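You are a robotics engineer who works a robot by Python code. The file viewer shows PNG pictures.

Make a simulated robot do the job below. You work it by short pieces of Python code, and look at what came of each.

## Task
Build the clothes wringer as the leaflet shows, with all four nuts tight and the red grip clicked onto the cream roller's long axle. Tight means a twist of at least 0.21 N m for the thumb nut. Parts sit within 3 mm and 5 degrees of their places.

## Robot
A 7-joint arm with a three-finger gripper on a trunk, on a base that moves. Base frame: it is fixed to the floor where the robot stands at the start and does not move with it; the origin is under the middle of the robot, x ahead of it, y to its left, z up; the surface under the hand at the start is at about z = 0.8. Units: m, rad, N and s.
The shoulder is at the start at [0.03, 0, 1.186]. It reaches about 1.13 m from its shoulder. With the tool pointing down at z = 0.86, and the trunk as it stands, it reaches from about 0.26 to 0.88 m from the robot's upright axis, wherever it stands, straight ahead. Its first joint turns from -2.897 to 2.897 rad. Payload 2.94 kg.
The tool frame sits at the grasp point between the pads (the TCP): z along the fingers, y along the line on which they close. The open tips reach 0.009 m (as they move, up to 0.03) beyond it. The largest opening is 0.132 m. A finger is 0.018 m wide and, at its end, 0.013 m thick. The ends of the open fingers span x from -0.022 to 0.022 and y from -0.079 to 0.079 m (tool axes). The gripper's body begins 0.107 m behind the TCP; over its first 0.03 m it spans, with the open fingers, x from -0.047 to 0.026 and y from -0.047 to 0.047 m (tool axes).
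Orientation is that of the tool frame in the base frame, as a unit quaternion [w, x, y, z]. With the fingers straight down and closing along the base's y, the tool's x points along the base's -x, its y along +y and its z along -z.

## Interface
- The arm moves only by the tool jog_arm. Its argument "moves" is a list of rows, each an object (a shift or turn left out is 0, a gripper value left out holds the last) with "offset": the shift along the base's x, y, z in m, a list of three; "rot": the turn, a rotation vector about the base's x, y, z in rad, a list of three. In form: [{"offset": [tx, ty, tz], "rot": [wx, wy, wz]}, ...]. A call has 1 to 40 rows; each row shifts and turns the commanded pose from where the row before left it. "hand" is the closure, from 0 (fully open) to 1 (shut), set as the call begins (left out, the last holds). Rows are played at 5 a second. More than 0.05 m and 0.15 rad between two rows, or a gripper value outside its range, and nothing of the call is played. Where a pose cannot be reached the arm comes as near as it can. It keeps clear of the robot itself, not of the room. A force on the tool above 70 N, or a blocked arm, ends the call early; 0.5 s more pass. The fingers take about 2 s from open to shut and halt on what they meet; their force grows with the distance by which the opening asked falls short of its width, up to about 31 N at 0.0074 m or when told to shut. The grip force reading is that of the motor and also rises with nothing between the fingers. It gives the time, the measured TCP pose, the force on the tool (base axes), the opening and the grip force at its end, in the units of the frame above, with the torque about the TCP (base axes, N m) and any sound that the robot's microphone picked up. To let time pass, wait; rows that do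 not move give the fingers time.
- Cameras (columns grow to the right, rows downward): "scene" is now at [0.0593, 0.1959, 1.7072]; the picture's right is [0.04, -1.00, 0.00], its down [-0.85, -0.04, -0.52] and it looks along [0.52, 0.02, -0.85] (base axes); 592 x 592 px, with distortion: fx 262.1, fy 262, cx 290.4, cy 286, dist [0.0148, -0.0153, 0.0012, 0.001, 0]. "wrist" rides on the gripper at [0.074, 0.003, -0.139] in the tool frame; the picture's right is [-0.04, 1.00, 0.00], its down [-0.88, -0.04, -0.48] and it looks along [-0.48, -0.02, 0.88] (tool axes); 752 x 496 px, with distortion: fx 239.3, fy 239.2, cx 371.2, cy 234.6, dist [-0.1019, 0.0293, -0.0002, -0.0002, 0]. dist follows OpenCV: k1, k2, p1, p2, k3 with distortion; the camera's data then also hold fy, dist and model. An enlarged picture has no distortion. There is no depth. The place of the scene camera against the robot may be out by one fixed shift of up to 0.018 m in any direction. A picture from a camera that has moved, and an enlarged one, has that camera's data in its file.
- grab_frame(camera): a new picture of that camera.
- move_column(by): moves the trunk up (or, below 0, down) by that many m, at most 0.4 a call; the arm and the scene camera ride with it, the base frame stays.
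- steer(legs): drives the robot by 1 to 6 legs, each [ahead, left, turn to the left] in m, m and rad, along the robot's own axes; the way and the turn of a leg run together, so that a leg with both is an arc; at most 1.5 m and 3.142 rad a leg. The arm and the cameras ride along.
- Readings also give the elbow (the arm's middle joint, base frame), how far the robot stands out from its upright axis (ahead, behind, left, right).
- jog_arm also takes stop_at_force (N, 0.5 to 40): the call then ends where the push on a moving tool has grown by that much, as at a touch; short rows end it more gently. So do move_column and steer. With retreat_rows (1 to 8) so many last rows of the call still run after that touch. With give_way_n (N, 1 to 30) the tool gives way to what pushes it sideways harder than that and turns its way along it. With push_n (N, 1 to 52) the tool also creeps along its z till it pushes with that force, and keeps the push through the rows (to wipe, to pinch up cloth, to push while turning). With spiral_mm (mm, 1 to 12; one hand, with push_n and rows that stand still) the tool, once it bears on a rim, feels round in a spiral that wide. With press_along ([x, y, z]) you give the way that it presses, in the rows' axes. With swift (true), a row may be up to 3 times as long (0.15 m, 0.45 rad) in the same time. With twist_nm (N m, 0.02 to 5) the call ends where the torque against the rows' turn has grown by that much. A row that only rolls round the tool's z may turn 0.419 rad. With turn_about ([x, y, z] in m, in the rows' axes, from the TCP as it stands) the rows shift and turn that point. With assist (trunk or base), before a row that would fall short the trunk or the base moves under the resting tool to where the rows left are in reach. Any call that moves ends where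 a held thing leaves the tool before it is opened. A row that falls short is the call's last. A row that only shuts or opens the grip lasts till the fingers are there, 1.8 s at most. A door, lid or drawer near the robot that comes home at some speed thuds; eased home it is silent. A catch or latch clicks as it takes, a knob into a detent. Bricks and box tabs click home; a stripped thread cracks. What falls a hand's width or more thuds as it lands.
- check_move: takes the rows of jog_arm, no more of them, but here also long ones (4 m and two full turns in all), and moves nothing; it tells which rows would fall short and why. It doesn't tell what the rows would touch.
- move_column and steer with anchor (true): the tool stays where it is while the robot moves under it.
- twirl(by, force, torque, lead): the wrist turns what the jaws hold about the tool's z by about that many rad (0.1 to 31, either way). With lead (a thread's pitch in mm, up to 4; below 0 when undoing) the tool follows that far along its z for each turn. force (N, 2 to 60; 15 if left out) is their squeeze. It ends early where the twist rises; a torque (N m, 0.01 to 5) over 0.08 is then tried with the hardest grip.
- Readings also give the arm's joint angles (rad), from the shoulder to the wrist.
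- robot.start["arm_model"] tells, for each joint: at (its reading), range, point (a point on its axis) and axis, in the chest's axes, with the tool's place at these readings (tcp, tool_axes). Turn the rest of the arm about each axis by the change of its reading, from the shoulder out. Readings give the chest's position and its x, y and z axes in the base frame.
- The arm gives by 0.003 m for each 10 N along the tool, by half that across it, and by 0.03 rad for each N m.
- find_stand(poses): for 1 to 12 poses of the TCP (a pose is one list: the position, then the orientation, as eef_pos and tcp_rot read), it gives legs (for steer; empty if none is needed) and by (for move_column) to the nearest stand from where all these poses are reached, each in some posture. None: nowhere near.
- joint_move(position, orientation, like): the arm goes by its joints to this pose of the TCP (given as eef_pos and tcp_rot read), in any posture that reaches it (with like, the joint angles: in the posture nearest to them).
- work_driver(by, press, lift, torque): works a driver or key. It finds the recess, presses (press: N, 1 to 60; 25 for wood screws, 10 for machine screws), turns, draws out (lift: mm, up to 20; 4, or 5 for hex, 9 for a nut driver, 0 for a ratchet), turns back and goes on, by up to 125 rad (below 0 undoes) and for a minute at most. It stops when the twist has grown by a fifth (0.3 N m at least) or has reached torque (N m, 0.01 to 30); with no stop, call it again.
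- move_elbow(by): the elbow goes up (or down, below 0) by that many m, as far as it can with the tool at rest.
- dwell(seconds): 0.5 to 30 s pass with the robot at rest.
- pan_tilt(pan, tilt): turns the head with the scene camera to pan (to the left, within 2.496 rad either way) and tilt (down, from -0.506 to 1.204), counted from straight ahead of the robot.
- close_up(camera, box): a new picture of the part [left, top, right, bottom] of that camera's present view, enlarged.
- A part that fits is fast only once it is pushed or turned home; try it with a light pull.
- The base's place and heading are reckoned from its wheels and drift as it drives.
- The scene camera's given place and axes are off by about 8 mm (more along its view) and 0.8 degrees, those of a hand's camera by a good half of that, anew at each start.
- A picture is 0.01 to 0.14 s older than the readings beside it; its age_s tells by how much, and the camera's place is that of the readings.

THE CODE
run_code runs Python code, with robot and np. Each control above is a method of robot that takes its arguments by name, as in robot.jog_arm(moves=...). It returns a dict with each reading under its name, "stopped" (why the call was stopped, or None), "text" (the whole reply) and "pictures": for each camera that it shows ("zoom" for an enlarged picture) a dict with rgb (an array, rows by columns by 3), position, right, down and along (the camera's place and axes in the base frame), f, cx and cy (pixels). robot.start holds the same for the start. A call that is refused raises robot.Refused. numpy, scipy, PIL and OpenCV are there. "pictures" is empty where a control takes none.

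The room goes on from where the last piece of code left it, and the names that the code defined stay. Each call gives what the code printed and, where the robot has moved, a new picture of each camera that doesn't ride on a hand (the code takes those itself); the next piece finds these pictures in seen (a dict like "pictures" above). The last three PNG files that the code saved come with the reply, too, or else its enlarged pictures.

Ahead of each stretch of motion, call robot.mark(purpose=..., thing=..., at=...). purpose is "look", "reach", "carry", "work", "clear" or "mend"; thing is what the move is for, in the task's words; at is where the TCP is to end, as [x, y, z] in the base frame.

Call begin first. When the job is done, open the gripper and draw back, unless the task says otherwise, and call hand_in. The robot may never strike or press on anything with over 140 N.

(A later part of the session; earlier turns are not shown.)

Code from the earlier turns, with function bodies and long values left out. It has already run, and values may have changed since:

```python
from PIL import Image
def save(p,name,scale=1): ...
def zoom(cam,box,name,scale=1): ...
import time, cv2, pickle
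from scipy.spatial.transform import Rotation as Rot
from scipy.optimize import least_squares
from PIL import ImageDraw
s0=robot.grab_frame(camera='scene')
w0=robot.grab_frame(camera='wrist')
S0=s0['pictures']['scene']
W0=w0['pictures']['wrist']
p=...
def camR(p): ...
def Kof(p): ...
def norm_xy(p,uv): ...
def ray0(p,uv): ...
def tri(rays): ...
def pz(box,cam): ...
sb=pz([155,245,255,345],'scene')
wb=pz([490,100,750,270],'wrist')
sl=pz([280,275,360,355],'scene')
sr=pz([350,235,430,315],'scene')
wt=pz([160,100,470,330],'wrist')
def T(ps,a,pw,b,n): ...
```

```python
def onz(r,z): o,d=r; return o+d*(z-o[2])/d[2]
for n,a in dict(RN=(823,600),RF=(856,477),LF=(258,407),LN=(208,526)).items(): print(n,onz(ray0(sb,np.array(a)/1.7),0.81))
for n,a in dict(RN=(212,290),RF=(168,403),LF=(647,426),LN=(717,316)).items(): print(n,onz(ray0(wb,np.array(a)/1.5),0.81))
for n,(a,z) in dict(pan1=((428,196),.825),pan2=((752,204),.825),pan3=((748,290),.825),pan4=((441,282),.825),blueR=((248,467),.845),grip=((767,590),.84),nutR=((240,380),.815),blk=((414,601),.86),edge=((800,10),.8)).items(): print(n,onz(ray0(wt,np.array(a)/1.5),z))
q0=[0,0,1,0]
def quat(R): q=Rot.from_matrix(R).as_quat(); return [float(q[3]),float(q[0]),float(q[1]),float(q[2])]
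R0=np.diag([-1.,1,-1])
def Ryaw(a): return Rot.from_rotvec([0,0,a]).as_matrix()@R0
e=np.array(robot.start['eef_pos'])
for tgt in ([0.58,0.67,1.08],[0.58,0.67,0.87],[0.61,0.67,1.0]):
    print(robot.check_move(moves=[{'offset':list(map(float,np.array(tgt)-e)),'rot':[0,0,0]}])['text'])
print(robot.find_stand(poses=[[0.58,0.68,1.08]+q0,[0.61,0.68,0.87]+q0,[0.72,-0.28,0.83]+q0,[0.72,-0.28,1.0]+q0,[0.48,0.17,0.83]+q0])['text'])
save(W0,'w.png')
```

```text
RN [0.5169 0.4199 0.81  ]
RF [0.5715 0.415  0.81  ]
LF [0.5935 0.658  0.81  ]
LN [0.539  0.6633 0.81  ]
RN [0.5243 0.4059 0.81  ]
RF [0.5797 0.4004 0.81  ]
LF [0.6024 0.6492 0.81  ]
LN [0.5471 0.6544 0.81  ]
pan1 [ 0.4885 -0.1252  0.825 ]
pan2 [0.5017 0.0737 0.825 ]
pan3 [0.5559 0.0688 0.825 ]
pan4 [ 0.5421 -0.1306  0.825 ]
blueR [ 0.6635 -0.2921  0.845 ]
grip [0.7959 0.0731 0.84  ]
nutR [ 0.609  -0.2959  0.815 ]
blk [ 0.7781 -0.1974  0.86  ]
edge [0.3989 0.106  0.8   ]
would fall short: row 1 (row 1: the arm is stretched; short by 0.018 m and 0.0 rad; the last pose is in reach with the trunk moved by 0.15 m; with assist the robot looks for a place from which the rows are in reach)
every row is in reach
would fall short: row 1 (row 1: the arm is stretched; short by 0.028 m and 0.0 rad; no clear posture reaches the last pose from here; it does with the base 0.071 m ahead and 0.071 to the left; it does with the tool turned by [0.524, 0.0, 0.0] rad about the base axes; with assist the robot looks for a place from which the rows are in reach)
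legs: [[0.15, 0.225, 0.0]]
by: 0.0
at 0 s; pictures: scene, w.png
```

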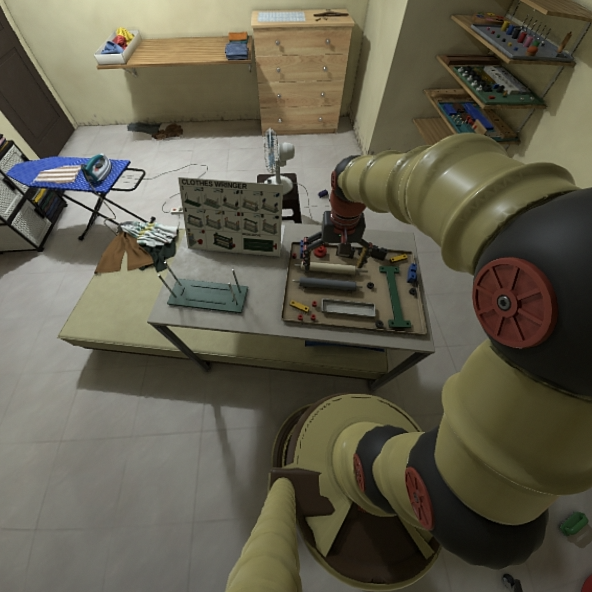

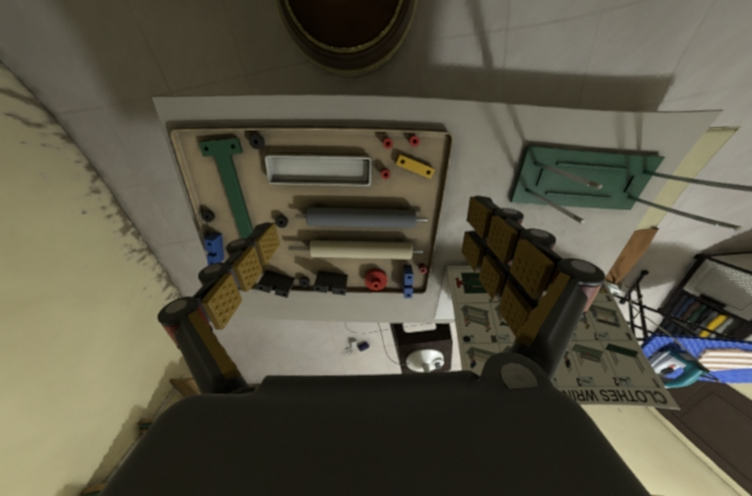

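```python
from scipy.ndimage import map_coordinates, gaussian_filter
CAL={'wrist':np.zeros(6),'scene':np.zeros(6)}   # rotvec, shift in camera axes
def cpose(p,cal=None):
    c=CAL[p['cam']] if cal is None else cal
    R=camR(p); return R@Rot.from_rotvec(c[:3]).as_matrix(), np.array(p['position'])+R@c[3:6]
def proj(p,X,cal=None):
    R,t=cpose(p,cal); Y=(np.atleast_2d(X)-t)@R; x=Y[:,0]/Y[:,2]; y=Y[:,1]/Y[:,2]
    if 'dist' in p:
        k1,k2,p1,p2,k3=p['dist']; r2=x*x+y*y; s=1+k1*r2+k2*r2*r2+k3*r2**3
        x,y=x*s+2*p1*x*y+p2*(r2+2*x*x), y*s+p1*(r2+2*y*y)+2*p2*x*y
    return np.c_[p['f']*x+p['cx'],p.get('fy',p['f'])*y+p['cy']]
def ray(p,uv):
    R,t=cpose(p); d=R@np.r_[norm_xy(p,uv)[0],1]; return t,d/np.linalg.norm(d)
def frame(cam):
    p=dict(robot.grab_frame(camera=cam)['pictures'][cam]); p['cam']=cam; return p
def tile(fr,X=None,uv=None,mag=6):
    H,W=fr['rgb'].shape[:2]
    if uv is None: uv=proj(fr,X)[0]
    w,h=W/mag,H/mag
    l=min(max(uv[0]-w/2,0),W-w); t=min(max(uv[1]-h/2,0),H-h)
    p=dict(robot.close_up(camera=fr['cam'],box=[float(l),float(t),float(l+w),float(t+h)])['pictures']['zoom']); p['cam']=fr['cam']; return p
def sample(p,P,img=None):
    uv=proj(p,P.reshape(-1,3)); im=np.asarray(p['rgb'],np.float32) if img is None else img
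    if im.ndim==2: return map_coordinates(im,[uv[:,1],uv[:,0]],order=1,cval=0).reshape(P.shape[:-1])
    return np.stack([map_coordinates(im[...,c],[uv[:,1],uv[:,0]],order=1,cval=0) for c in range(3)],-1).reshape(P.shape[:-1]+(3,))
def ortho(p,X,half=0.02,n=200,halfy=None):
    hy=half if halfy is None else halfy; m=int(round(n*hy/half))
    a=np.linspace(half,-half,n); b=np.linspace(hy,-hy,m)
    P=np.zeros((n,m,3)); P[...,0]=X[0]+a[:,None]; P[...,1]=X[1]+b[None,:]; P[...,2]=X[2]
    return sample(p,P)      # up = +x, left = +y
def fitcirc(p,X,r0,pol=1,search=0.006,rtol=0.3):
    # pol=+1: dark inside
    X=np.array(X,float); g=gaussian_filter(np.asarray(p['rgb'],np.float32).max(2),0.8); g=np.log(g+12)
    th=np.linspace(0,2*np.pi,48,endpoint=False); U=np.c_[np.cos(th),np.sin(th),0*th]
    if search>0:
        s=np.arange(-search,search+1e-9,0.0004); C=np.stack(np.meshgrid(s,s,indexing='ij'),-1).reshape(-1,2); C=np.c_[C,np.zeros(len(C))]+X
        d=pol*(sample(p,C[:,None]+U[None,::2]*r0*1.3,g)-sample(p,C[:,None]+U[None,::2]*r0*0.7,g))
        sc=np.percentile(d,25,axis=1)+0.5*d.mean(1); X=C[np.argmax(sc)]
    r=r0
    for it in range(3):
        rr=np.linspace(r*(1-rtol),r*(1+rtol),61); gl=np.exp(g)
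        v=sample(p,X+U[:,None]*rr[None,:,None],gl); dv=gaussian_filter(pol*np.gradient(v,axis=1),(0,2)); k=dv.argmax(1)
        ok=(k>0)&(k<60)
        if ok.sum()<12: return None
        E=(X+U*rr[k][:,None])[ok]
        f=least_squares(lambda q:(np.hypot(E[:,0]-q[0],E[:,1]-q[1])-q[2])*1e3,[X[0],X[1],r],loss='cauchy',f_scale=0.1,x_scale=1e-3)
        X=np.r_[f.x[:2],X[2]]; r=f.x[2]
    return dict(X=X,r=r,res=float(np.median(np.abs(f.fun))),n=int(ok.sum()),uv=proj(p,X)[0])
def sheet(items,name,n=130,cols=8):
    rows=(len(items)+cols-1)//cols; im=Image.new('RGB',(n*min(cols,len(items)),n*rows)); d=ImageDraw.Draw(im)
    for i,(nm,p,X,r,half) in enumerate(items):
        o=ortho(p,X,half,n); o=255*(np.clip(o/max(np.percentile(o,98),40),0,1))**0.7
        x0,y0=(i%cols)*n,(i//cols)*n; im.paste(Image.fromarray(o.astype(np.uint8)),(x0,y0))
        c=(n-1)/2; rp=r/half*c
        for t in np.linspace(0,2*np.pi,24,endpoint=False): d.point((x0+c+rp*np.cos(t),y0+c+rp*np.sin(t)),fill=(0,255,0))
        d.text((x0+2,y0+2),nm,fill=(0,255,255))
    im.save(name)
for p in (sb,sl,sr): p['cam']='scene'
for p in (wb,wt): p['cam']='wrist'
F={}
for n,(a,z) in dict(yA1=((926,249),.815),yA2=((848,217),.815),sp1=((796,257),.823),sp2=((885,153),.823),sp3=((804,161),.823),sp4=((908,545),.823),
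   nut1=((395,150),.817),nut2=((480,398),.817),nut3=((240,380),.817),nut4=((550,579),.817),bA1=((867,566),.841),bA2=((864,620),.841),bB1=((248,467),.841),
   kA1=((591,600),.857),kA2=((664,609),.857),kB1=((414,601),.857),kB2=((488,618),.857),bar1=((231,166),.813),bar2=((321,161),.813),grip=((767,590),.838)).items():
    F[n]=onz(ray(wt,np.array(a)/1.5),z)
for n,a in dict(RN=(511,382),RF=(427,534),LF=(1087,563)).items(): F[n]=onz(ray(wb,np.array(a)/1.5),0.965)
RODS=('RN','RF','LN','LF')
def measure(fr,names,pos=None,search=0.005):
    out={}
    for n in names:
        X=(F if pos is None else pos)[n]; uv=proj(fr,X)[0]; H,W=fr['rgb'].shape[:2]
        if not(5<uv[0]<W-5 and 5<uv[1]<H-5): continue
        p=tile(fr,uv=uv); rod=n in RODS
        c=fitcirc(p,X,0.003 if rod else (0.0036 if n.startswith('nut') else 0.0045),-1 if rod else 1,search)
        if c: c['p']=p; out[n]=c
    return out
def show(M,name,half=0.012):
    sheet([(n+' %.1f %.2f'%(c['r']*2e3,c['res']),c['p'],c['X'],c['r'],half) for n,c in M.items()],name)
t0=time.time(); fw=frame('wrist'); Mw0=measure(fw,list(F)); show(Mw0,'a.png'); print(time.time()-t0)
```

```text
26.94057011604309
at 0 s; pictures: a.png
```

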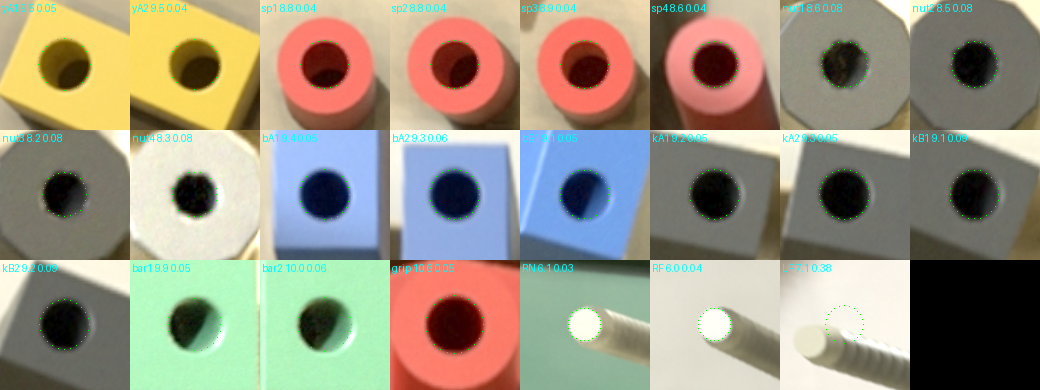

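```python
del Mw0['LF']
for n,c in Mw0.items(): F[n]=c['X']
cor=[(sb,(743,385),'RN'),(sb,(784,251),'RF'),(sb,(99,176),'LF'),(sl,(163,350),'yA1'),(sl,(327,421),'yA2'),(sl,(436,351),'sp1'),(sl,(256,522),'sp2'),(sl,(420,521),'sp3'),(sr,(262,628),'nut2'),(sr,(795,705),'nut3'),(sr,(791,517),'bB1'),(sr,(451,196),'kB1')]
f=least_squares(lambda c:np.concatenate([(proj(p,F[n],c)[0]-np.array(a)/1.7)/p['f']*1e3 for p,a,n in cor]+[c[:3]/0.02,c[3:]/0.02]),np.zeros(6))
CAL['scene']=f.x; print(f.x,np.round(f.fun,1))
F['LN']=onz(ray(sb,np.array((39,305))/1.7),0.965)
for n,(a,z) in dict(yB1=((541,307),.815),yB2=((684,267),.815),bB2=((805,383),.841),bar3=((415,423),.813),bar4=((581,429),.813)).items(): F[n]=onz(ray(sr,np.array(a)/1.7),z)
fs=frame('scene'); Ms0=measure(fs,[n for n in F if n not in('kA2','bA1','bA2','nut4','kB2')],search=0.006); show(Ms0,'a.png')
```

```text
[-0.008   0.0007  0.0001  0.0181 -0.0139 -0.0208] [-1.   0.3 -0.9 -0.1  0.3 -0.   0.4  0.1  0.3  0.2  0.5 -0.4  0.7 -0.4  0.5 -0.5 -0.1  0.1 -0.4  0.1 -0.2  0.4  0.1  0.3 -0.4  0.   0.   0.9 -0.7 -1. ]
at 0 s; pictures: a.png
```

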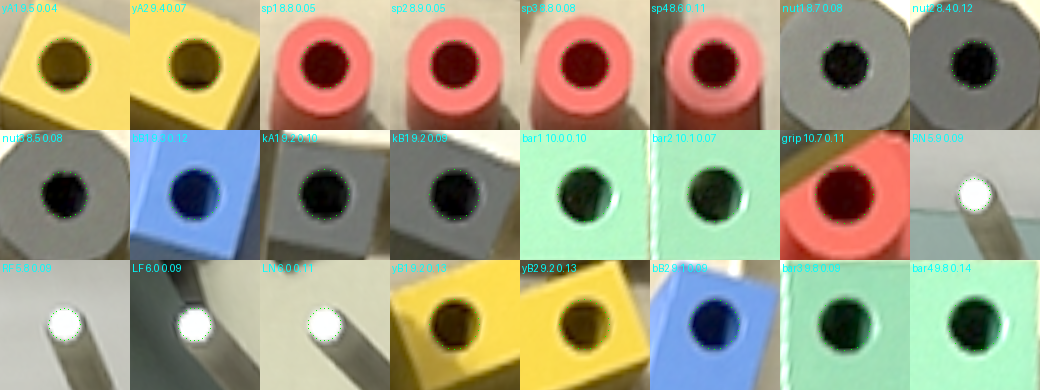

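```python
for n in ('LF','LN','yB1','yB2','bB2','bar3','bar4'): F[n]=Ms0[n]['X']
OBS=[]  # (group, name, picture meta, uv, radius, X)
def addobs(M,grp,skip=()):
    for n,c in M.items():
        if n in skip: continue
        OBS.append(dict(g=grp,n=n,p={k:v for k,v in c['p'].items() if k!='rgb'},uv=c['uv'],r=c['r'],X=c['X'].copy()))
addobs(Mw0,0); addobs(Ms0,0)
robot.mark(purpose='reach',thing='drip pan (stand from which tray and wringer base are both in reach)',at=[0.60,0.25,1.143])
r=robot.steer(legs=[[0.11,0.18,0.0]]); print(r['text'])
fw=frame('wrist'); fs=frame('scene'); save(fw,'w.png')
```

```text
clock: 2.1
eef_pos: [0.6061, 0.2568, 1.1422]
tcp_rot: [-0.002, 0.0, 1.0, -0.002]
contact_force: [-1.0, 0.6, 0.3]
moment: [-0.04, -0.01, -0.05]
grip_width: 0.1322
grasp_force: 0.0
joint angles: [-0.159, -0.024, 0.323, 1.869, -0.002, 0.974, 0.159]
elbow: [0.2408, 0.1982, 1.6083]
trunk travel left (down, up): [-0.25, 0.29]
robot x, y, heading: [0.1127, 0.1787, 0.0]
stands out: [0.55, 0.301, 0.277, 0.27]
chest position: [0.116, 0.1841, 1.1846]
chest axes: [[1.0, 0.0003, -0.004], [-0.0003, 1.0, -0.0021], [0.004, 0.0021, 1.0]]
head pan, tilt: [0.042, 1.018]
at 2 s; pictures: scene, w.png
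```

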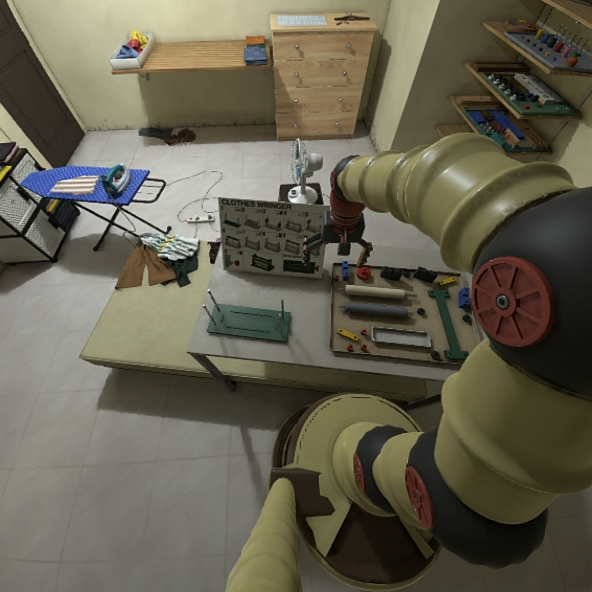

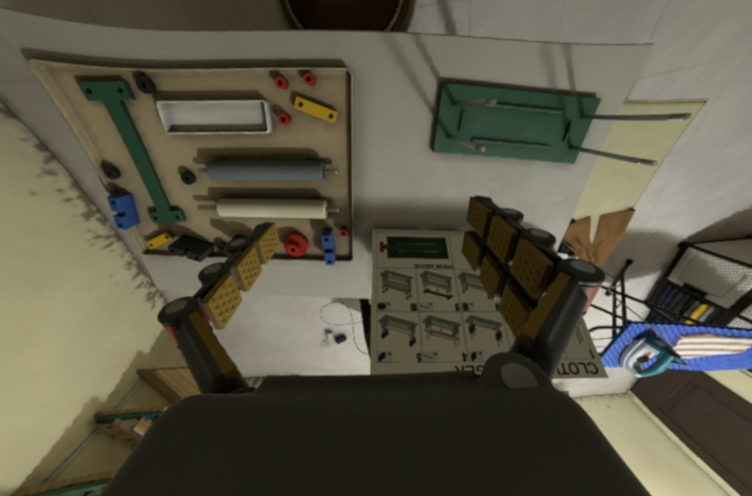

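```python
Mw1=measure(fw,[n for n in F if n not in('nut4','kA1','kA2')],search=0.009); show(Mw1,'a.png')
Ms1=measure(fs,list(F),search=0.009); show(Ms1,'b.png')
```

```text
at 2 s; pictures: a.png, b.png
```

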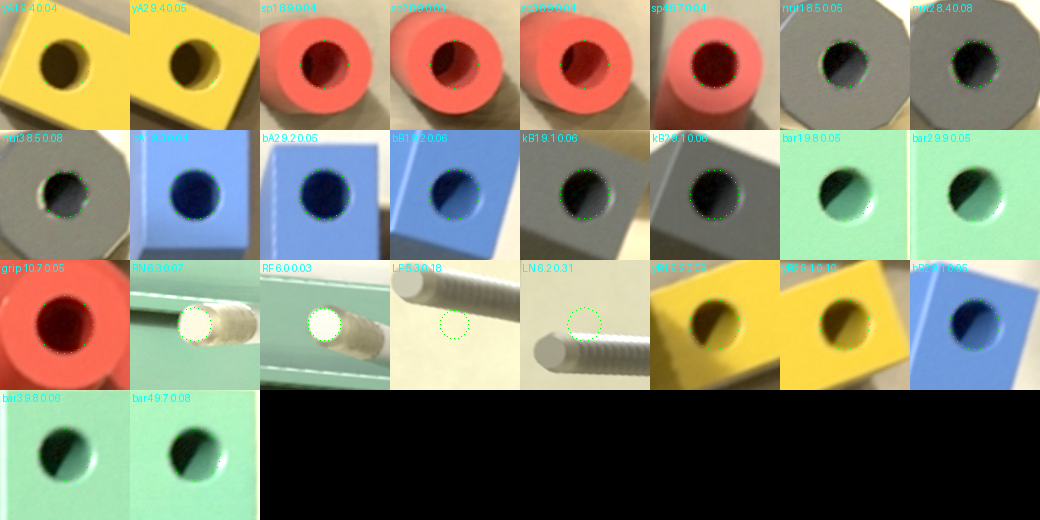

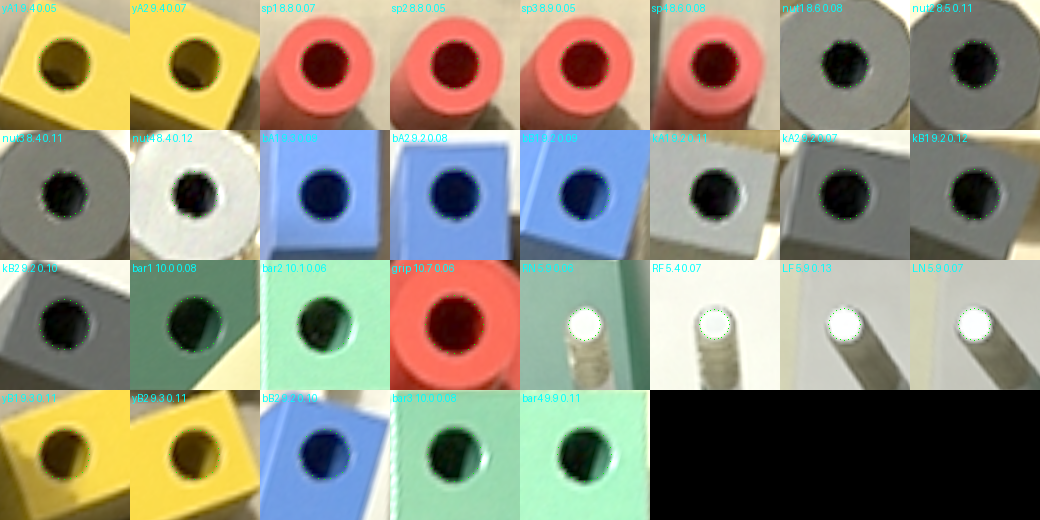

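```python
addobs(Mw1,1,skip=('LF','LN')); addobs(Ms1,1,skip=('RF',))
last=r
def Rq(q): return Rot.from_quat([q[1],q[2],q[3],q[0]]).as_matrix()
def cur(): return np.array(last['eef_pos'],float),Rq(last['tcp_rot'])
TC=[]
def logtc(fr):
    P,R=cur(); TC.append((R.T@camR(fr),R.T@(fr['position']-P)))
logtc(fw); print(TC[-1], last['tcp_rot'], last['eef_pos'])
def rows_for(wps,v=0.045,w=0.14,blend=0.03,start=None,ease=True):
    P0,Rr0=cur() if start is None else start
    Ps=[P0]+[np.array(a[0],float) for a in wps]; Rs=[Rr0]
    for a in wps: Rs.append(Rs[-1] if len(a)<2 or a[1] is None else a[1])
    dp=[];dr=[]
    for i in range(len(wps)):
        d=Ps[i+1]-Ps[i]; rv=Rot.from_matrix(Rs[i+1]@Rs[i].T).as_rotvec()
        vv=wps[i][2] if len(wps[i])>2 else v
        n=max(int(np.ceil(20*max(np.linalg.norm(d)/vv,np.linalg.norm(rv)/w))),1)
        dp+= [d/n]*n; dr+=[rv/n]*n
    dp=np.array(dp);dr=np.array(dr)
    k=np.ones(20)/20 if ease else np.ones(1)
    sm=lambda a:np.stack([np.convolve(a[:,j],k) for j in range(3)],1)
    dp,dr=sm(dp),sm(dr); N=int(np.ceil(len(dp)/20)); idx=np.round(np.linspace(0,len(dp),N+1)).astype(int)
    rows=[];Rc=Rr0
    for a,b in zip(idx[:-1],idx[1:]):
        rv=dr[a:b].sum(0); rows.append([dp[a:b].sum(0),rv]); Rc=Rot.from_rotvec(rv).as_matrix()@Rc
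    err=Rot.from_matrix(Rs[-1]@Rc.T)
    rows[-1][1]=(err*Rot.from_rotvec(rows[-1][1])).as_rotvec()
    return [{'offset':[float(x) for x in o],'rot':[float(x) for x in q]} for o,q in rows]
def brief(r):
    P=np.array(r['eef_pos']); R=Rq(r['tcp_rot']); rv=Rot.from_matrix(R@R0.T)
    extra=[l for l in r['text'].split('\n') if not l.startswith(('clock','eef_pos','tcp_rot','contact_force','moment','grip_width','grasp_force','joint angles','elbow','trunk travel','robot x','stands out','chest','head pan'))]
    print('t=%.1f'%r['clock'],'P',P,'rpy',np.round(rv.as_euler('xyz',degrees=True),2),'F',r['contact_force'],'M',r['moment'],'w',r['grip_width'],'g',r['grasp_force'],'stop:',r['stopped'],extra)
def jog(rows,**k):
    global last
    last=robot.jog_arm(moves=rows,**k); brief(last); return last
def go(wps,v=0.045,w=0.14,ease=True,**k): return jog(rows_for(wps,v,w,ease=ease),**k)
def hand_for(width): return float(np.clip(1-width/0.132,0,1))
D=np.radians
robot.mark(purpose='reach',thing='drip pan',at=[0.522,-0.028,0.83])
go([([0.56,0.10,1.06],Ryaw(D(45)))])
fw=frame('wrist'); logtc(fw); print(TC[-1]); save(fw,'w.png'); print(last['text'])
```

```text
(array([[-0.0413, -0.8784, -0.4761],
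       [ 0.9991, -0.0367, -0.0188],
       [-0.001 , -0.4764,  0.8792]]), array([ 0.0747,  0.0028, -0.1381])) [-0.002, 0.0, 1.0, -0.002] [0.6061, 0.2568, 1.1422]
t=4.8 P [0.5566 0.0978 1.063 ] rpy [ 0.02 -0.26 45.03] F [-0.7, -0.2, -0.2] M [-0.01, -0.02, 0.0] w 0.1322 g 0.1 stop: None ["joints allow a turn about the tool's z of: [3.84, -1.92]"]
(array([[-0.0425, -0.8777, -0.4772],
       [ 0.9991, -0.0369, -0.0211],
       [ 0.0009, -0.4777,  0.8785]]), array([ 0.0733,  0.0038, -0.1386]))
clock: 4.8
eef_pos: [0.5566, 0.0978, 1.063]
tcp_rot: [0.002, -0.383, 0.924, 0.001]
contact_force: [-0.7, -0.2, -0.2]
moment: [-0.01, -0.02, 0.0]
grip_width: 0.1322
grasp_force: 0.1
joint angles: [0.202, -0.066, 0.433, 2.012, 0.007, 0.757, -0.995]
elbow: [0.243, 0.1604, 1.6031]
joints allow a turn about the tool's z of: [3.84, -1.92]
trunk travel left (down, up): [-0.25, 0.29]
robot x, y, heading: [0.1126, 0.1785, 0.0]
stands out: [0.512, 0.301, 0.275, 0.27]
chest position: [0.1143, 0.181, 1.1853]
chest axes: [[1.0, 0.0002, -0.003], [-0.0002, 1.0, -0.0004], [0.003, 0.0004, 1.0]]
head pan, tilt: [0.042, 1.018]
at 5 s; pictures: scene, w.png
```

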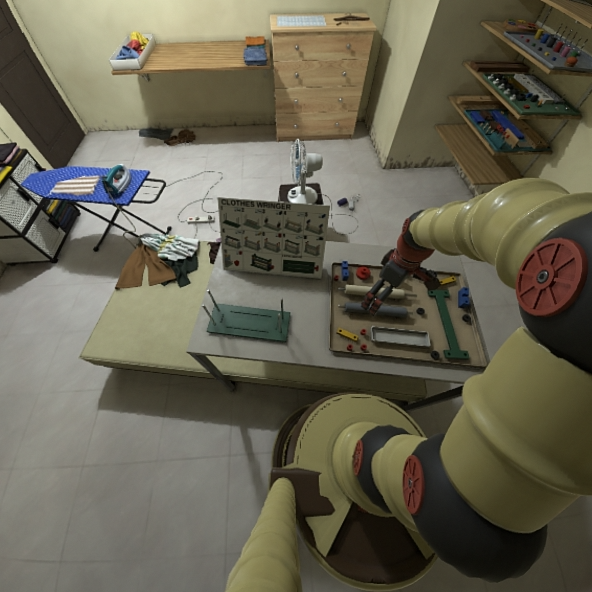

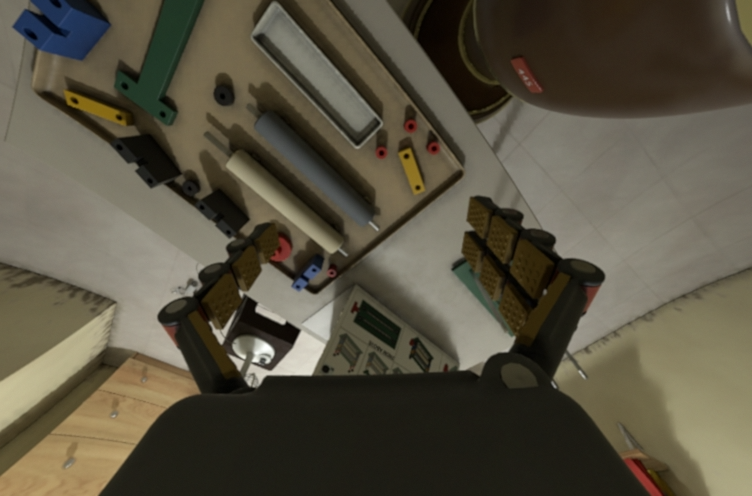

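```python
fs=frame('scene'); print(fs['position'],fs['along'],Ms1['RN']['p']['position'],Ms1['RN']['p']['along'])
Mw2=measure(fw,[n for n in F if n not in('grip','RN','RF','LF','LN','bar1','bar2','nut1')],search=0.009); show(Mw2,'a.png')
Ms2=measure(fs,[n for n in F if n not in('kA1','kA2')],search=0.009); show(Ms2,'b.png')
for n in Ms2: print(n,(Ms2[n]['X']-Ms1[n]['X'])[:2]*1e3, end='; ')
```

```text
[0.1697 0.3755 1.7074] [ 0.523   0.0215 -0.8521] [0.1715 0.3785 1.707 ] [ 0.5221  0.0202 -0.8526]
yA1 [-0.0237  0.1046]; yA2 [0.1436 0.0611]; sp1 [-0.1166 -0.0455]; sp2 [-0.3332 -0.2653]; sp3 [-0.0543 -0.0054]; sp4 [-0.2251 -0.243 ]; nut1 [-0.0514 -0.0789]; nut2 [0.1567 0.1408]; nut3 [0.0415 0.0969]; nut4 [-11.744  -10.8149]; bA1 [0.1393 0.1152]; bA2 [-0.118  -0.1313]; bB1 [-0.0326 -0.0144]; kB1 [-0.1291 -0.1686]; kB2 [-0.2526  0.3318]; bar1 [-0.0759 -0.016 ]; bar2 [0.0756 0.0909]; grip [ 0.0462 -0.0902]; RN [-0.1103 -0.0439]; RF [-0.0235  0.0154]; LF [-0.1071 -0.0067]; LN [-0.1272 -0.0842]; yB1 [-0.1556 -0.1111]; yB2 [-0.0139 -0.1842]; bB2 [-0.0954 -0.1768]; bar3 [-0.1574 -0.0395]; bar4 [0.2038 0.027 ];
at 5 s; pictures: a.png, b.png
```

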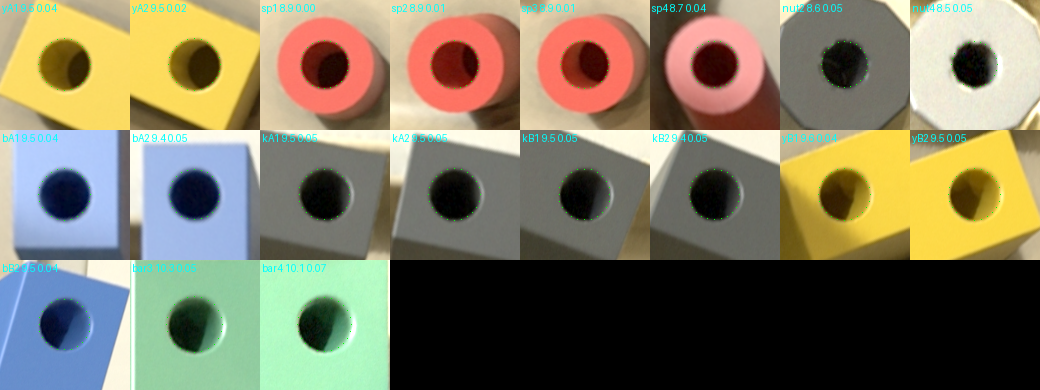

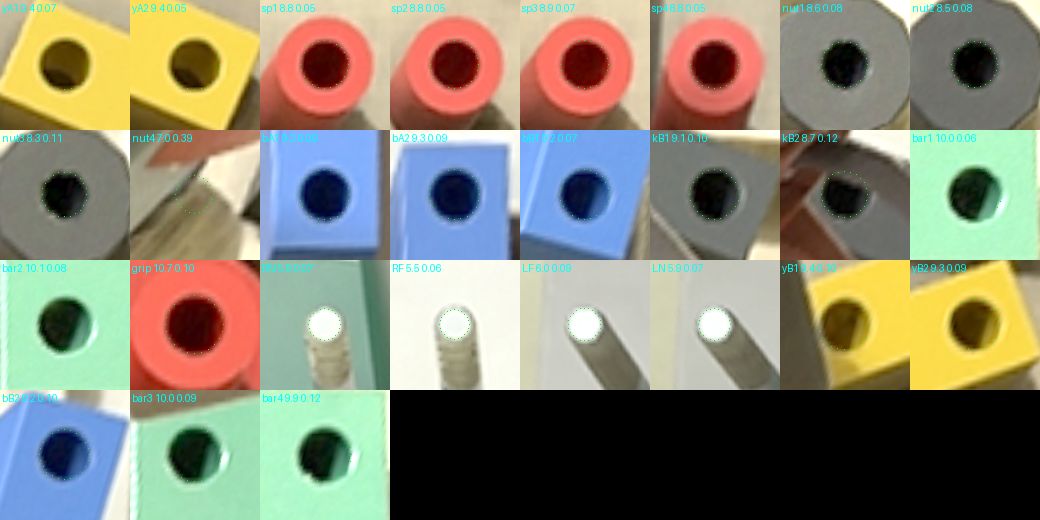

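```python
addobs(Mw2,2); addobs(Ms2,2,skip=('RF','nut4','kB2'))
G0=np.zeros(3)
def BA(verbose=True,viewsig=(0.0003,0.0002)):
    global G0
    names=sorted({o['n'] for o in OBS}); ix={n:i for i,n in enumerate(names)}
    views=sorted({(o['g'],o['p']['cam']) for o in OBS}); vx={v:i for i,v in enumerate(views)}
    Rn=np.array([camR(o['p']) for o in OBS]); tn=np.array([o['p']['position'] for o in OBS]); nn=np.array([norm_xy(o['p'],o['uv'])[0] for o in OBS])
    isw=np.array([o['p']['cam']=='wrist' for o in OBS]); g0=np.array([o['g']==0 for o in OBS]); pi=np.array([ix[o['n']] for o in OBS]); vi=np.array([vx[(o['g'],o['p']['cam'])] for o in OBS])
    nv=len(views)
    cls=[[n for n in names if n.startswith(k)] for k in ('y','sp','nut','bar','k')]+[[n for n in names if n[:2] in('bA','bB')],[n for n in names if n in RODS]]
    def res(x):
        cw,cs,g=x[:6],x[6:12],x[12:15]; V=x[15:15+6*nv].reshape(-1,6); X=x[15+6*nv:].reshape(-1,3)
        P=X[pi].copy(); Rg=Rot.from_rotvec([0,0,g[2]]).as_matrix(); P[g0]=P[g0]@Rg.T+np.r_[g[:2],0]
        c=np.where(isw[:,None],cw,cs)+V[vi]
        Y=np.einsum('nji,nj->ni',Rn,P-tn)-c[:,3:]; Y=Rot.from_rotvec(c[:,:3]).inv().apply(Y)
        d=np.linalg.norm(Y,axis=1); sig=np.where(isw,0.00005+0.0002*d,0.00012)
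        e=(Y[:,:2]/Y[:,2:]-nn)*(Y[:,2]/sig)[:,None]
        pr=[cw[:3]/0.008,cw[3:]/0.004,cs[:3]/0.014,cs[3:]/0.015,g/0.005,(V[:,:3]/viewsig[0]).ravel(),(V[:,3:]/viewsig[1]).ravel()]
        for cl in cls:
            z=X[[ix[n] for n in cl],2]
            if len(cl)>1: pr.append((z-z.mean())/0.0003)
        return np.concatenate([e.ravel()]+pr)
    x0=np.r_[CAL['wrist'],CAL['scene'],G0,np.zeros(6*nv),np.concatenate([F[n] for n in names])]
    f=least_squares(res,x0,x_scale=1e-3,loss='soft_l1',f_scale=2.0)
    sd=np.sqrt(np.diag(np.linalg.inv(f.jac.T@f.jac)))
    CAL['wrist']=f.x[:6].copy(); CAL['scene']=f.x[6:12].copy(); G0=f.x[12:15].copy()
    X=f.x[15+6*nv:].reshape(-1,3); S=sd[15+6*nv:].reshape(-1,3)
    for n in names: F[n]=X[ix[n]].copy()
    e=f.fun[:2*len(OBS)].reshape(-1,2)
    print('wrist',f.x[:6]*1e3,'+-',sd[:6]*1e3); print('scene',f.x[6:12]*1e3,'+-',sd[6:12]*1e3); print('g0',G0*1e3,'rms',np.sqrt((e**2).mean()))
    if verbose:
        for v in views: print(v,np.round(f.x[15+6*vx[v]:21+6*vx[v]]*1e3,2),'rms %.2f'%np.sqrt((e[vi==vx[v]]**2).mean()))
        for n in names: print(n,F[n],np.round(S[ix[n]]*1e3,2))
    print('outliers',[(o['g'],o['p']['cam'],o['n'],np.round(k,1)) for o,k in zip(OBS,e) if np.abs(k).max()>4])
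BA()
dist=lambda a,b:np.linalg.norm(F[a]-F[b])*1e3
for a,b in [('RN','RF'),('LN','LF'),('RN','LN'),('RF','LF'),('yA1','yA2'),('yB1','yB2'),('kA1','kA2'),('kB1','kB2'),('bA1','bA2'),('bB1','bB2'),('bar1','bar2'),('bar3','bar4'),('bar1','bar4'),('bar2','bar3')]: print(a,b,'%.2f'%dist(a,b),end='; ')
```

```text
wrist [-2.8764 -0.7497  3.0416 -0.171  -0.7407  0.6755] +- [0.5924 2.9068 5.3169 1.6188 2.2379 3.4755]
scene [ -4.069    2.3542   3.841   19.3844 -11.6505 -10.7131] +- [0.6858 3.1802 5.1643 3.7129 2.8204 4.3923]
g0 [-2.6554 -3.3867 -0.5332] rms 0.5612296454319904
(0, 'scene') [-0.1  -0.03  0.02 -0.2   0.07 -0.13] rms 0.70
(0, 'wrist') [ 0.07 -0.07 -0.16 -0.18  0.01  0.38] rms 0.37
(1, 'scene') [ 0.09  0.05 -0.02  0.09  0.03  0.07] rms 0.65
(1, 'wrist') [-0.18 -0.09  0.41  0.18 -0.03 -0.34] rms 0.47
(2, 'scene') [ 0.   -0.03  0.01  0.1  -0.11  0.06] rms 0.65
(2, 'wrist') [ 0.1   0.16 -0.18 -0.    0.01 -0.02] rms 0.37
LF [0.6053 0.6455 0.9703] [3.27 2.33 4.1 ]
LN [0.5502 0.6507 0.9703] [3.35 2.51 4.1 ]
RF [0.5823 0.3996 0.9701] [1.9  1.63 4.08]
RN [0.5272 0.4049 0.9701] [2.02 1.88 4.08]
bA1 [0.7754 0.1535 0.8441] [0.51 0.45 4.24]
bA2 [0.8309 0.1534 0.844 ] [0.56 0.59 4.24]
bB1 [ 0.6662 -0.2896  0.844 ] [2.57 1.78 4.25]
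bB2 [ 0.7194 -0.3051  0.8439] [2.63 1.76 4.24]
bar1 [ 0.4697 -0.2401  0.8178] [2.54 2.32 4.3 ]
bar2 [ 0.4699 -0.1845  0.8181] [2.25 2.19 4.3 ]
bar3 [ 0.7172 -0.1852  0.8179] [1.93 1.33 4.29]
bar4 [ 0.717  -0.2406  0.818 ] [2.25 1.53 4.29]
grip [0.799  0.0761 0.8418] [0.61 0.51 4.26]
kA1 [ 0.7855 -0.0585  0.8614] [1.21 0.84 4.22]
kA2 [ 0.7968 -0.0042  0.8616] [0.92 0.69 4.22]
kB1 [ 0.7792 -0.1928  0.8615] [1.96 1.32 4.22]
kB2 [ 0.7998 -0.1414  0.8615] [1.67 1.15 4.22]
nut1 [ 0.4652 -0.1363  0.8202] [2.03 2.12 4.29]
nut2 [ 0.6329 -0.1234  0.8202] [1.65 1.33 4.29]
nut3 [ 0.6108 -0.2888  0.8204] [2.6  1.92 4.29]
nut4 [ 0.8011 -0.1032  0.8201] [1.47 1.03 4.3 ]
sp1 [0.5393 0.1036 0.8262] [1.04 1.44 4.27]
sp2 [0.4798 0.1576 0.8261] [1.27 1.79 4.27]
sp3 [0.4823 0.109  0.826 ] [1.24 1.77 4.27]
sp4 [0.7715 0.1883 0.826 ] [0.62 0.51 4.26]
yA1 [0.5394 0.1871 0.82  ] [1.1  1.46 4.28]
yA2 [0.5171 0.1366 0.82  ] [1.11 1.57 4.28]
yB1 [ 0.7661 -0.2347  0.82  ] [2.21 1.48 4.28]
yB2 [ 0.7851 -0.2867  0.8201] [2.52 1.68 4.28]
outliers []
RN RF 55.33; LN LF 55.38; RN LN 246.92; RF LF 247.00; yA1 yA2 55.31; yB1 yB2 55.37; kA1 kA2 55.41; kB1 kB2 55.34; bA1 bA2 55.47; bB1 bB2 55.37; bar1 bar2 55.57; bar3 bar4 55.34; bar1 bar4 247.31; bar2 bar3 247.32;
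at 5 s; pictures: none, as the robot has not moved
```

```python
go([([0.522,-0.028,0.92],Ryaw(D(86)))],hand=hand_for(0.08))
fw=frame('wrist'); fs=frame('scene'); logtc(fw); print(TC[-1]); save(fw,'w.png')
p=tile(fs,X=cur()[0],mag=5); save(p,'s.png',1.5)
```

```text
t=7.1 P [ 0.5235 -0.0282  0.9199] rpy [ 0.08  0.08 86.27] F [0.2, -0.5, -0.4] M [-0.02, 0.03, -0.05] w 0.0794 g 0.1 stop: None ["joints allow a turn about the tool's z of: [4.887, -0.873]"]
(array([[-0.0445, -0.8792, -0.4743],
       [ 0.999 , -0.0387, -0.022 ],
       [ 0.001 , -0.4748,  0.8801]]), array([ 0.0738,  0.0024, -0.138 ]))
at 7 s; pictures: scene, w.png, s.png
```

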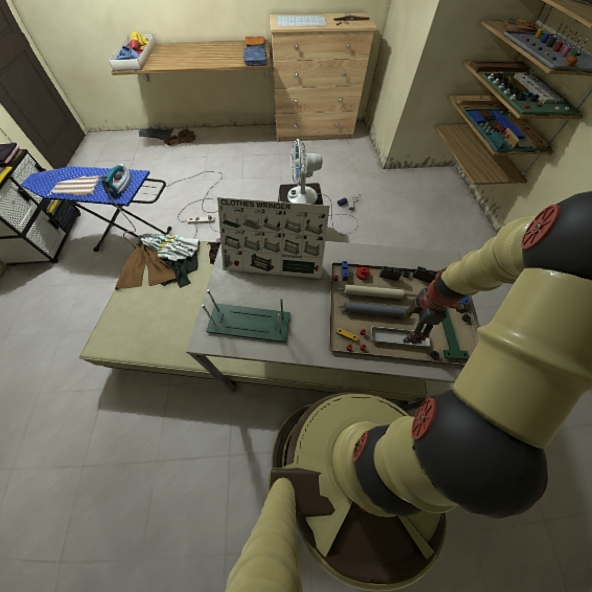

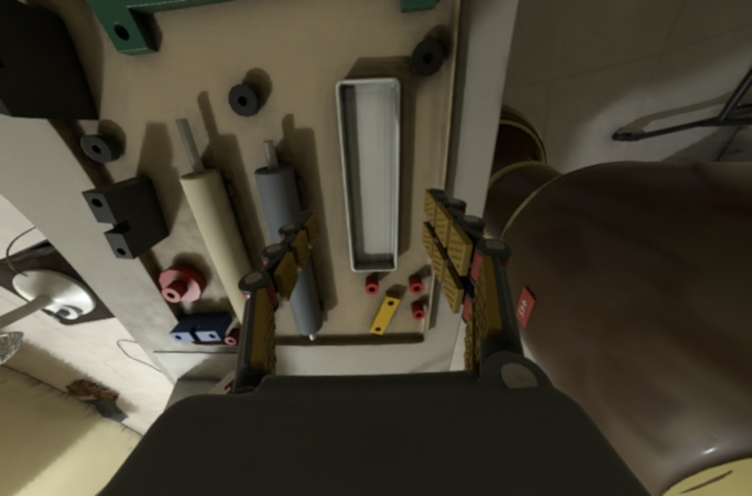

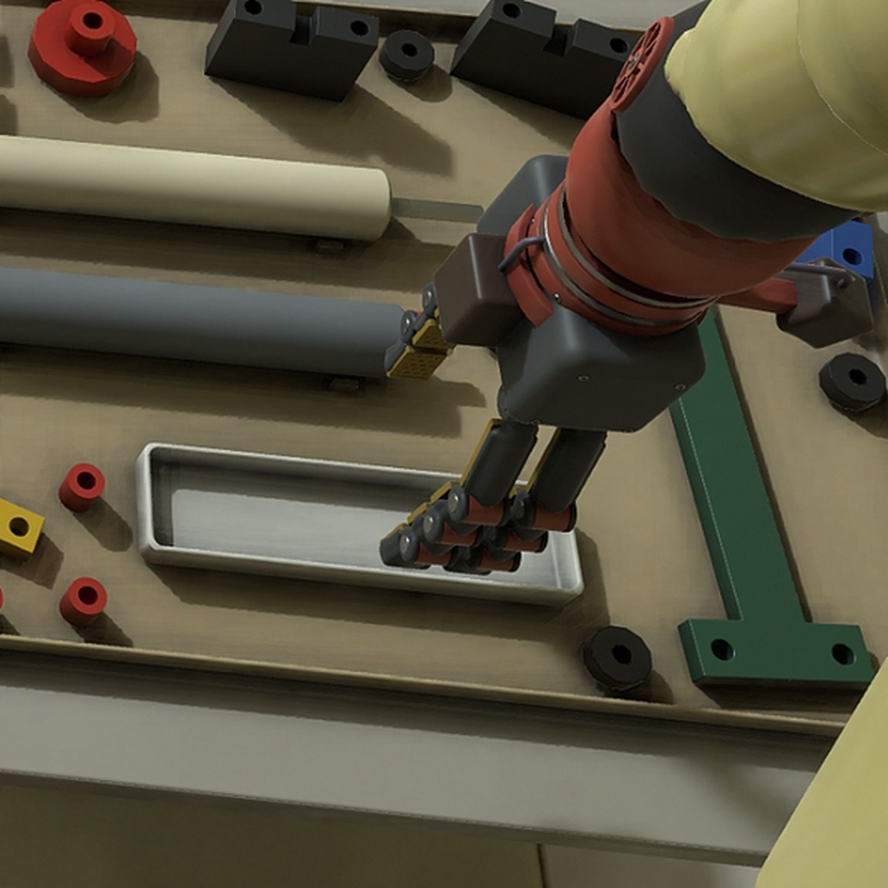

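```python
Mw3=measure(fw,['yA1','yA2','sp1','sp2','sp3','sp4','nut1','nut2','nut4','kA1','kA2','grip','bA1','bA2','bar3'],search=0.005); show(Mw3,'a.png')
addobs(Mw3,3); BA()
pw3=tile(fw,uv=(372,175),mag=2.2); ps3=tile(fs,X=[0.52,-0.03,0.82],mag=6)
tipw3=tile(fw,uv=(380,240),mag=3.2); save(tipw3,'w.png',1.5); tips3=tile(fs,X=cur()[0]+[0,0,-0.01],mag=6); save(tips3,'s.png',1.5)
```

```text
wrist [-3.6775  1.6355  0.1428  0.2978 -3.7455 -0.6766] +- [0.4633 2.0368 3.7205 0.8831 2.1132 3.5251]
scene [ -2.9715   0.4508   1.1699  18.2627  -7.0265 -19.2363] +- [0.5712 2.2591 3.6118 2.3775 2.557  3.6013]
g0 [-1.8824 -1.113  -0.2718] rms 0.8468822665430592
(0, 'scene') [-0.14 -0.02 -0.09 -0.19  0.09 -0.06] rms 0.76
(0, 'wrist') [-0.02 -0.14 -0.11 -0.17  0.02  0.25] rms 0.34
(1, 'scene') [0.12 0.04 0.03 0.08 0.03 0.03] rms 0.65
(1, 'wrist') [-0.34 -0.16  0.61  0.3   0.02 -0.7 ] rms 0.52
(2, 'scene') [ 0.02 -0.02  0.06  0.1  -0.12  0.02] rms 0.70
(2, 'wrist') [ 0.27  0.03  0.   -0.17 -0.18  0.36] rms 0.42
(3, 'wrist') [ 0.07  0.3  -0.39  0.08  0.12 -0.14] rms 2.03
LF [0.6019 0.6514 0.9668] [2.5  1.04 4.06]
LN [0.5461 0.6564 0.9668] [2.53 1.17 4.06]
RF [0.5793 0.4024 0.9666] [1.46 0.83 4.05]
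RN [0.5235 0.4076 0.9666] [1.49 1.01 4.05]
bA1 [0.7759 0.1541 0.8389] [0.47 0.37 4.07]
bA2 [0.832  0.1542 0.8389] [0.49 0.54 4.07]
bB1 [ 0.6668 -0.2948  0.8387] [1.56 0.66 4.07]
bB2 [ 0.7207 -0.3103  0.8386] [1.62 0.63 4.07]
bar1 [ 0.4677 -0.2453  0.8119] [1.39 1.22 4.08]
bar2 [ 0.4677 -0.189   0.8122] [1.17 1.19 4.08]
bar3 [ 0.7183 -0.1893  0.8119] [1.12 0.47 4.08]
bar4 [ 0.7182 -0.2451  0.8121] [1.35 0.55 4.08]
grip [0.8001 0.0758 0.8365] [0.31 0.41 4.07]
kA1 [ 0.7868 -0.0605  0.8564] [0.63 0.41 4.07]
kA2 [ 0.7982 -0.0056  0.8565] [0.45 0.41 4.07]
kB1 [ 0.7809 -0.1964  0.8564] [1.16 0.53 4.07]
kB2 [ 0.8016 -0.1444  0.8564] [0.97 0.53 4.07]
nut1 [ 0.4629 -0.1402  0.8144] [0.98 1.18 4.08]
nut2 [ 0.6326 -0.1268  0.8143] [0.87 0.55 4.08]
nut3 [ 0.6108 -0.2942  0.8146] [1.55 0.78 4.08]
nut4 [ 0.803  -0.1058  0.8142] [0.81 0.49 4.08]
sp1 [0.537  0.1029 0.8207] [0.42 0.83 4.07]
sp2 [0.4766 0.1573 0.8207] [0.61 1.08 4.07]
sp3 [0.4792 0.1081 0.8207] [0.49 1.07 4.07]
sp4 [0.7718 0.1893 0.8206] [0.59 0.38 4.07]
yA1 [0.5369 0.1874 0.8145] [0.65 0.85 4.07]
yA2 [0.5144 0.1361 0.8145] [0.52 0.93 4.07]
yB1 [ 0.7678 -0.2389  0.8144] [1.33 0.57 4.08]
yB2 [ 0.7872 -0.2915  0.8144] [1.55 0.66 4.08]
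outliers [(3, 'wrist', 'nut1', array([ 6.1, -8.9]))]
at 7 s; pictures: a.png, w.png, s.png
```

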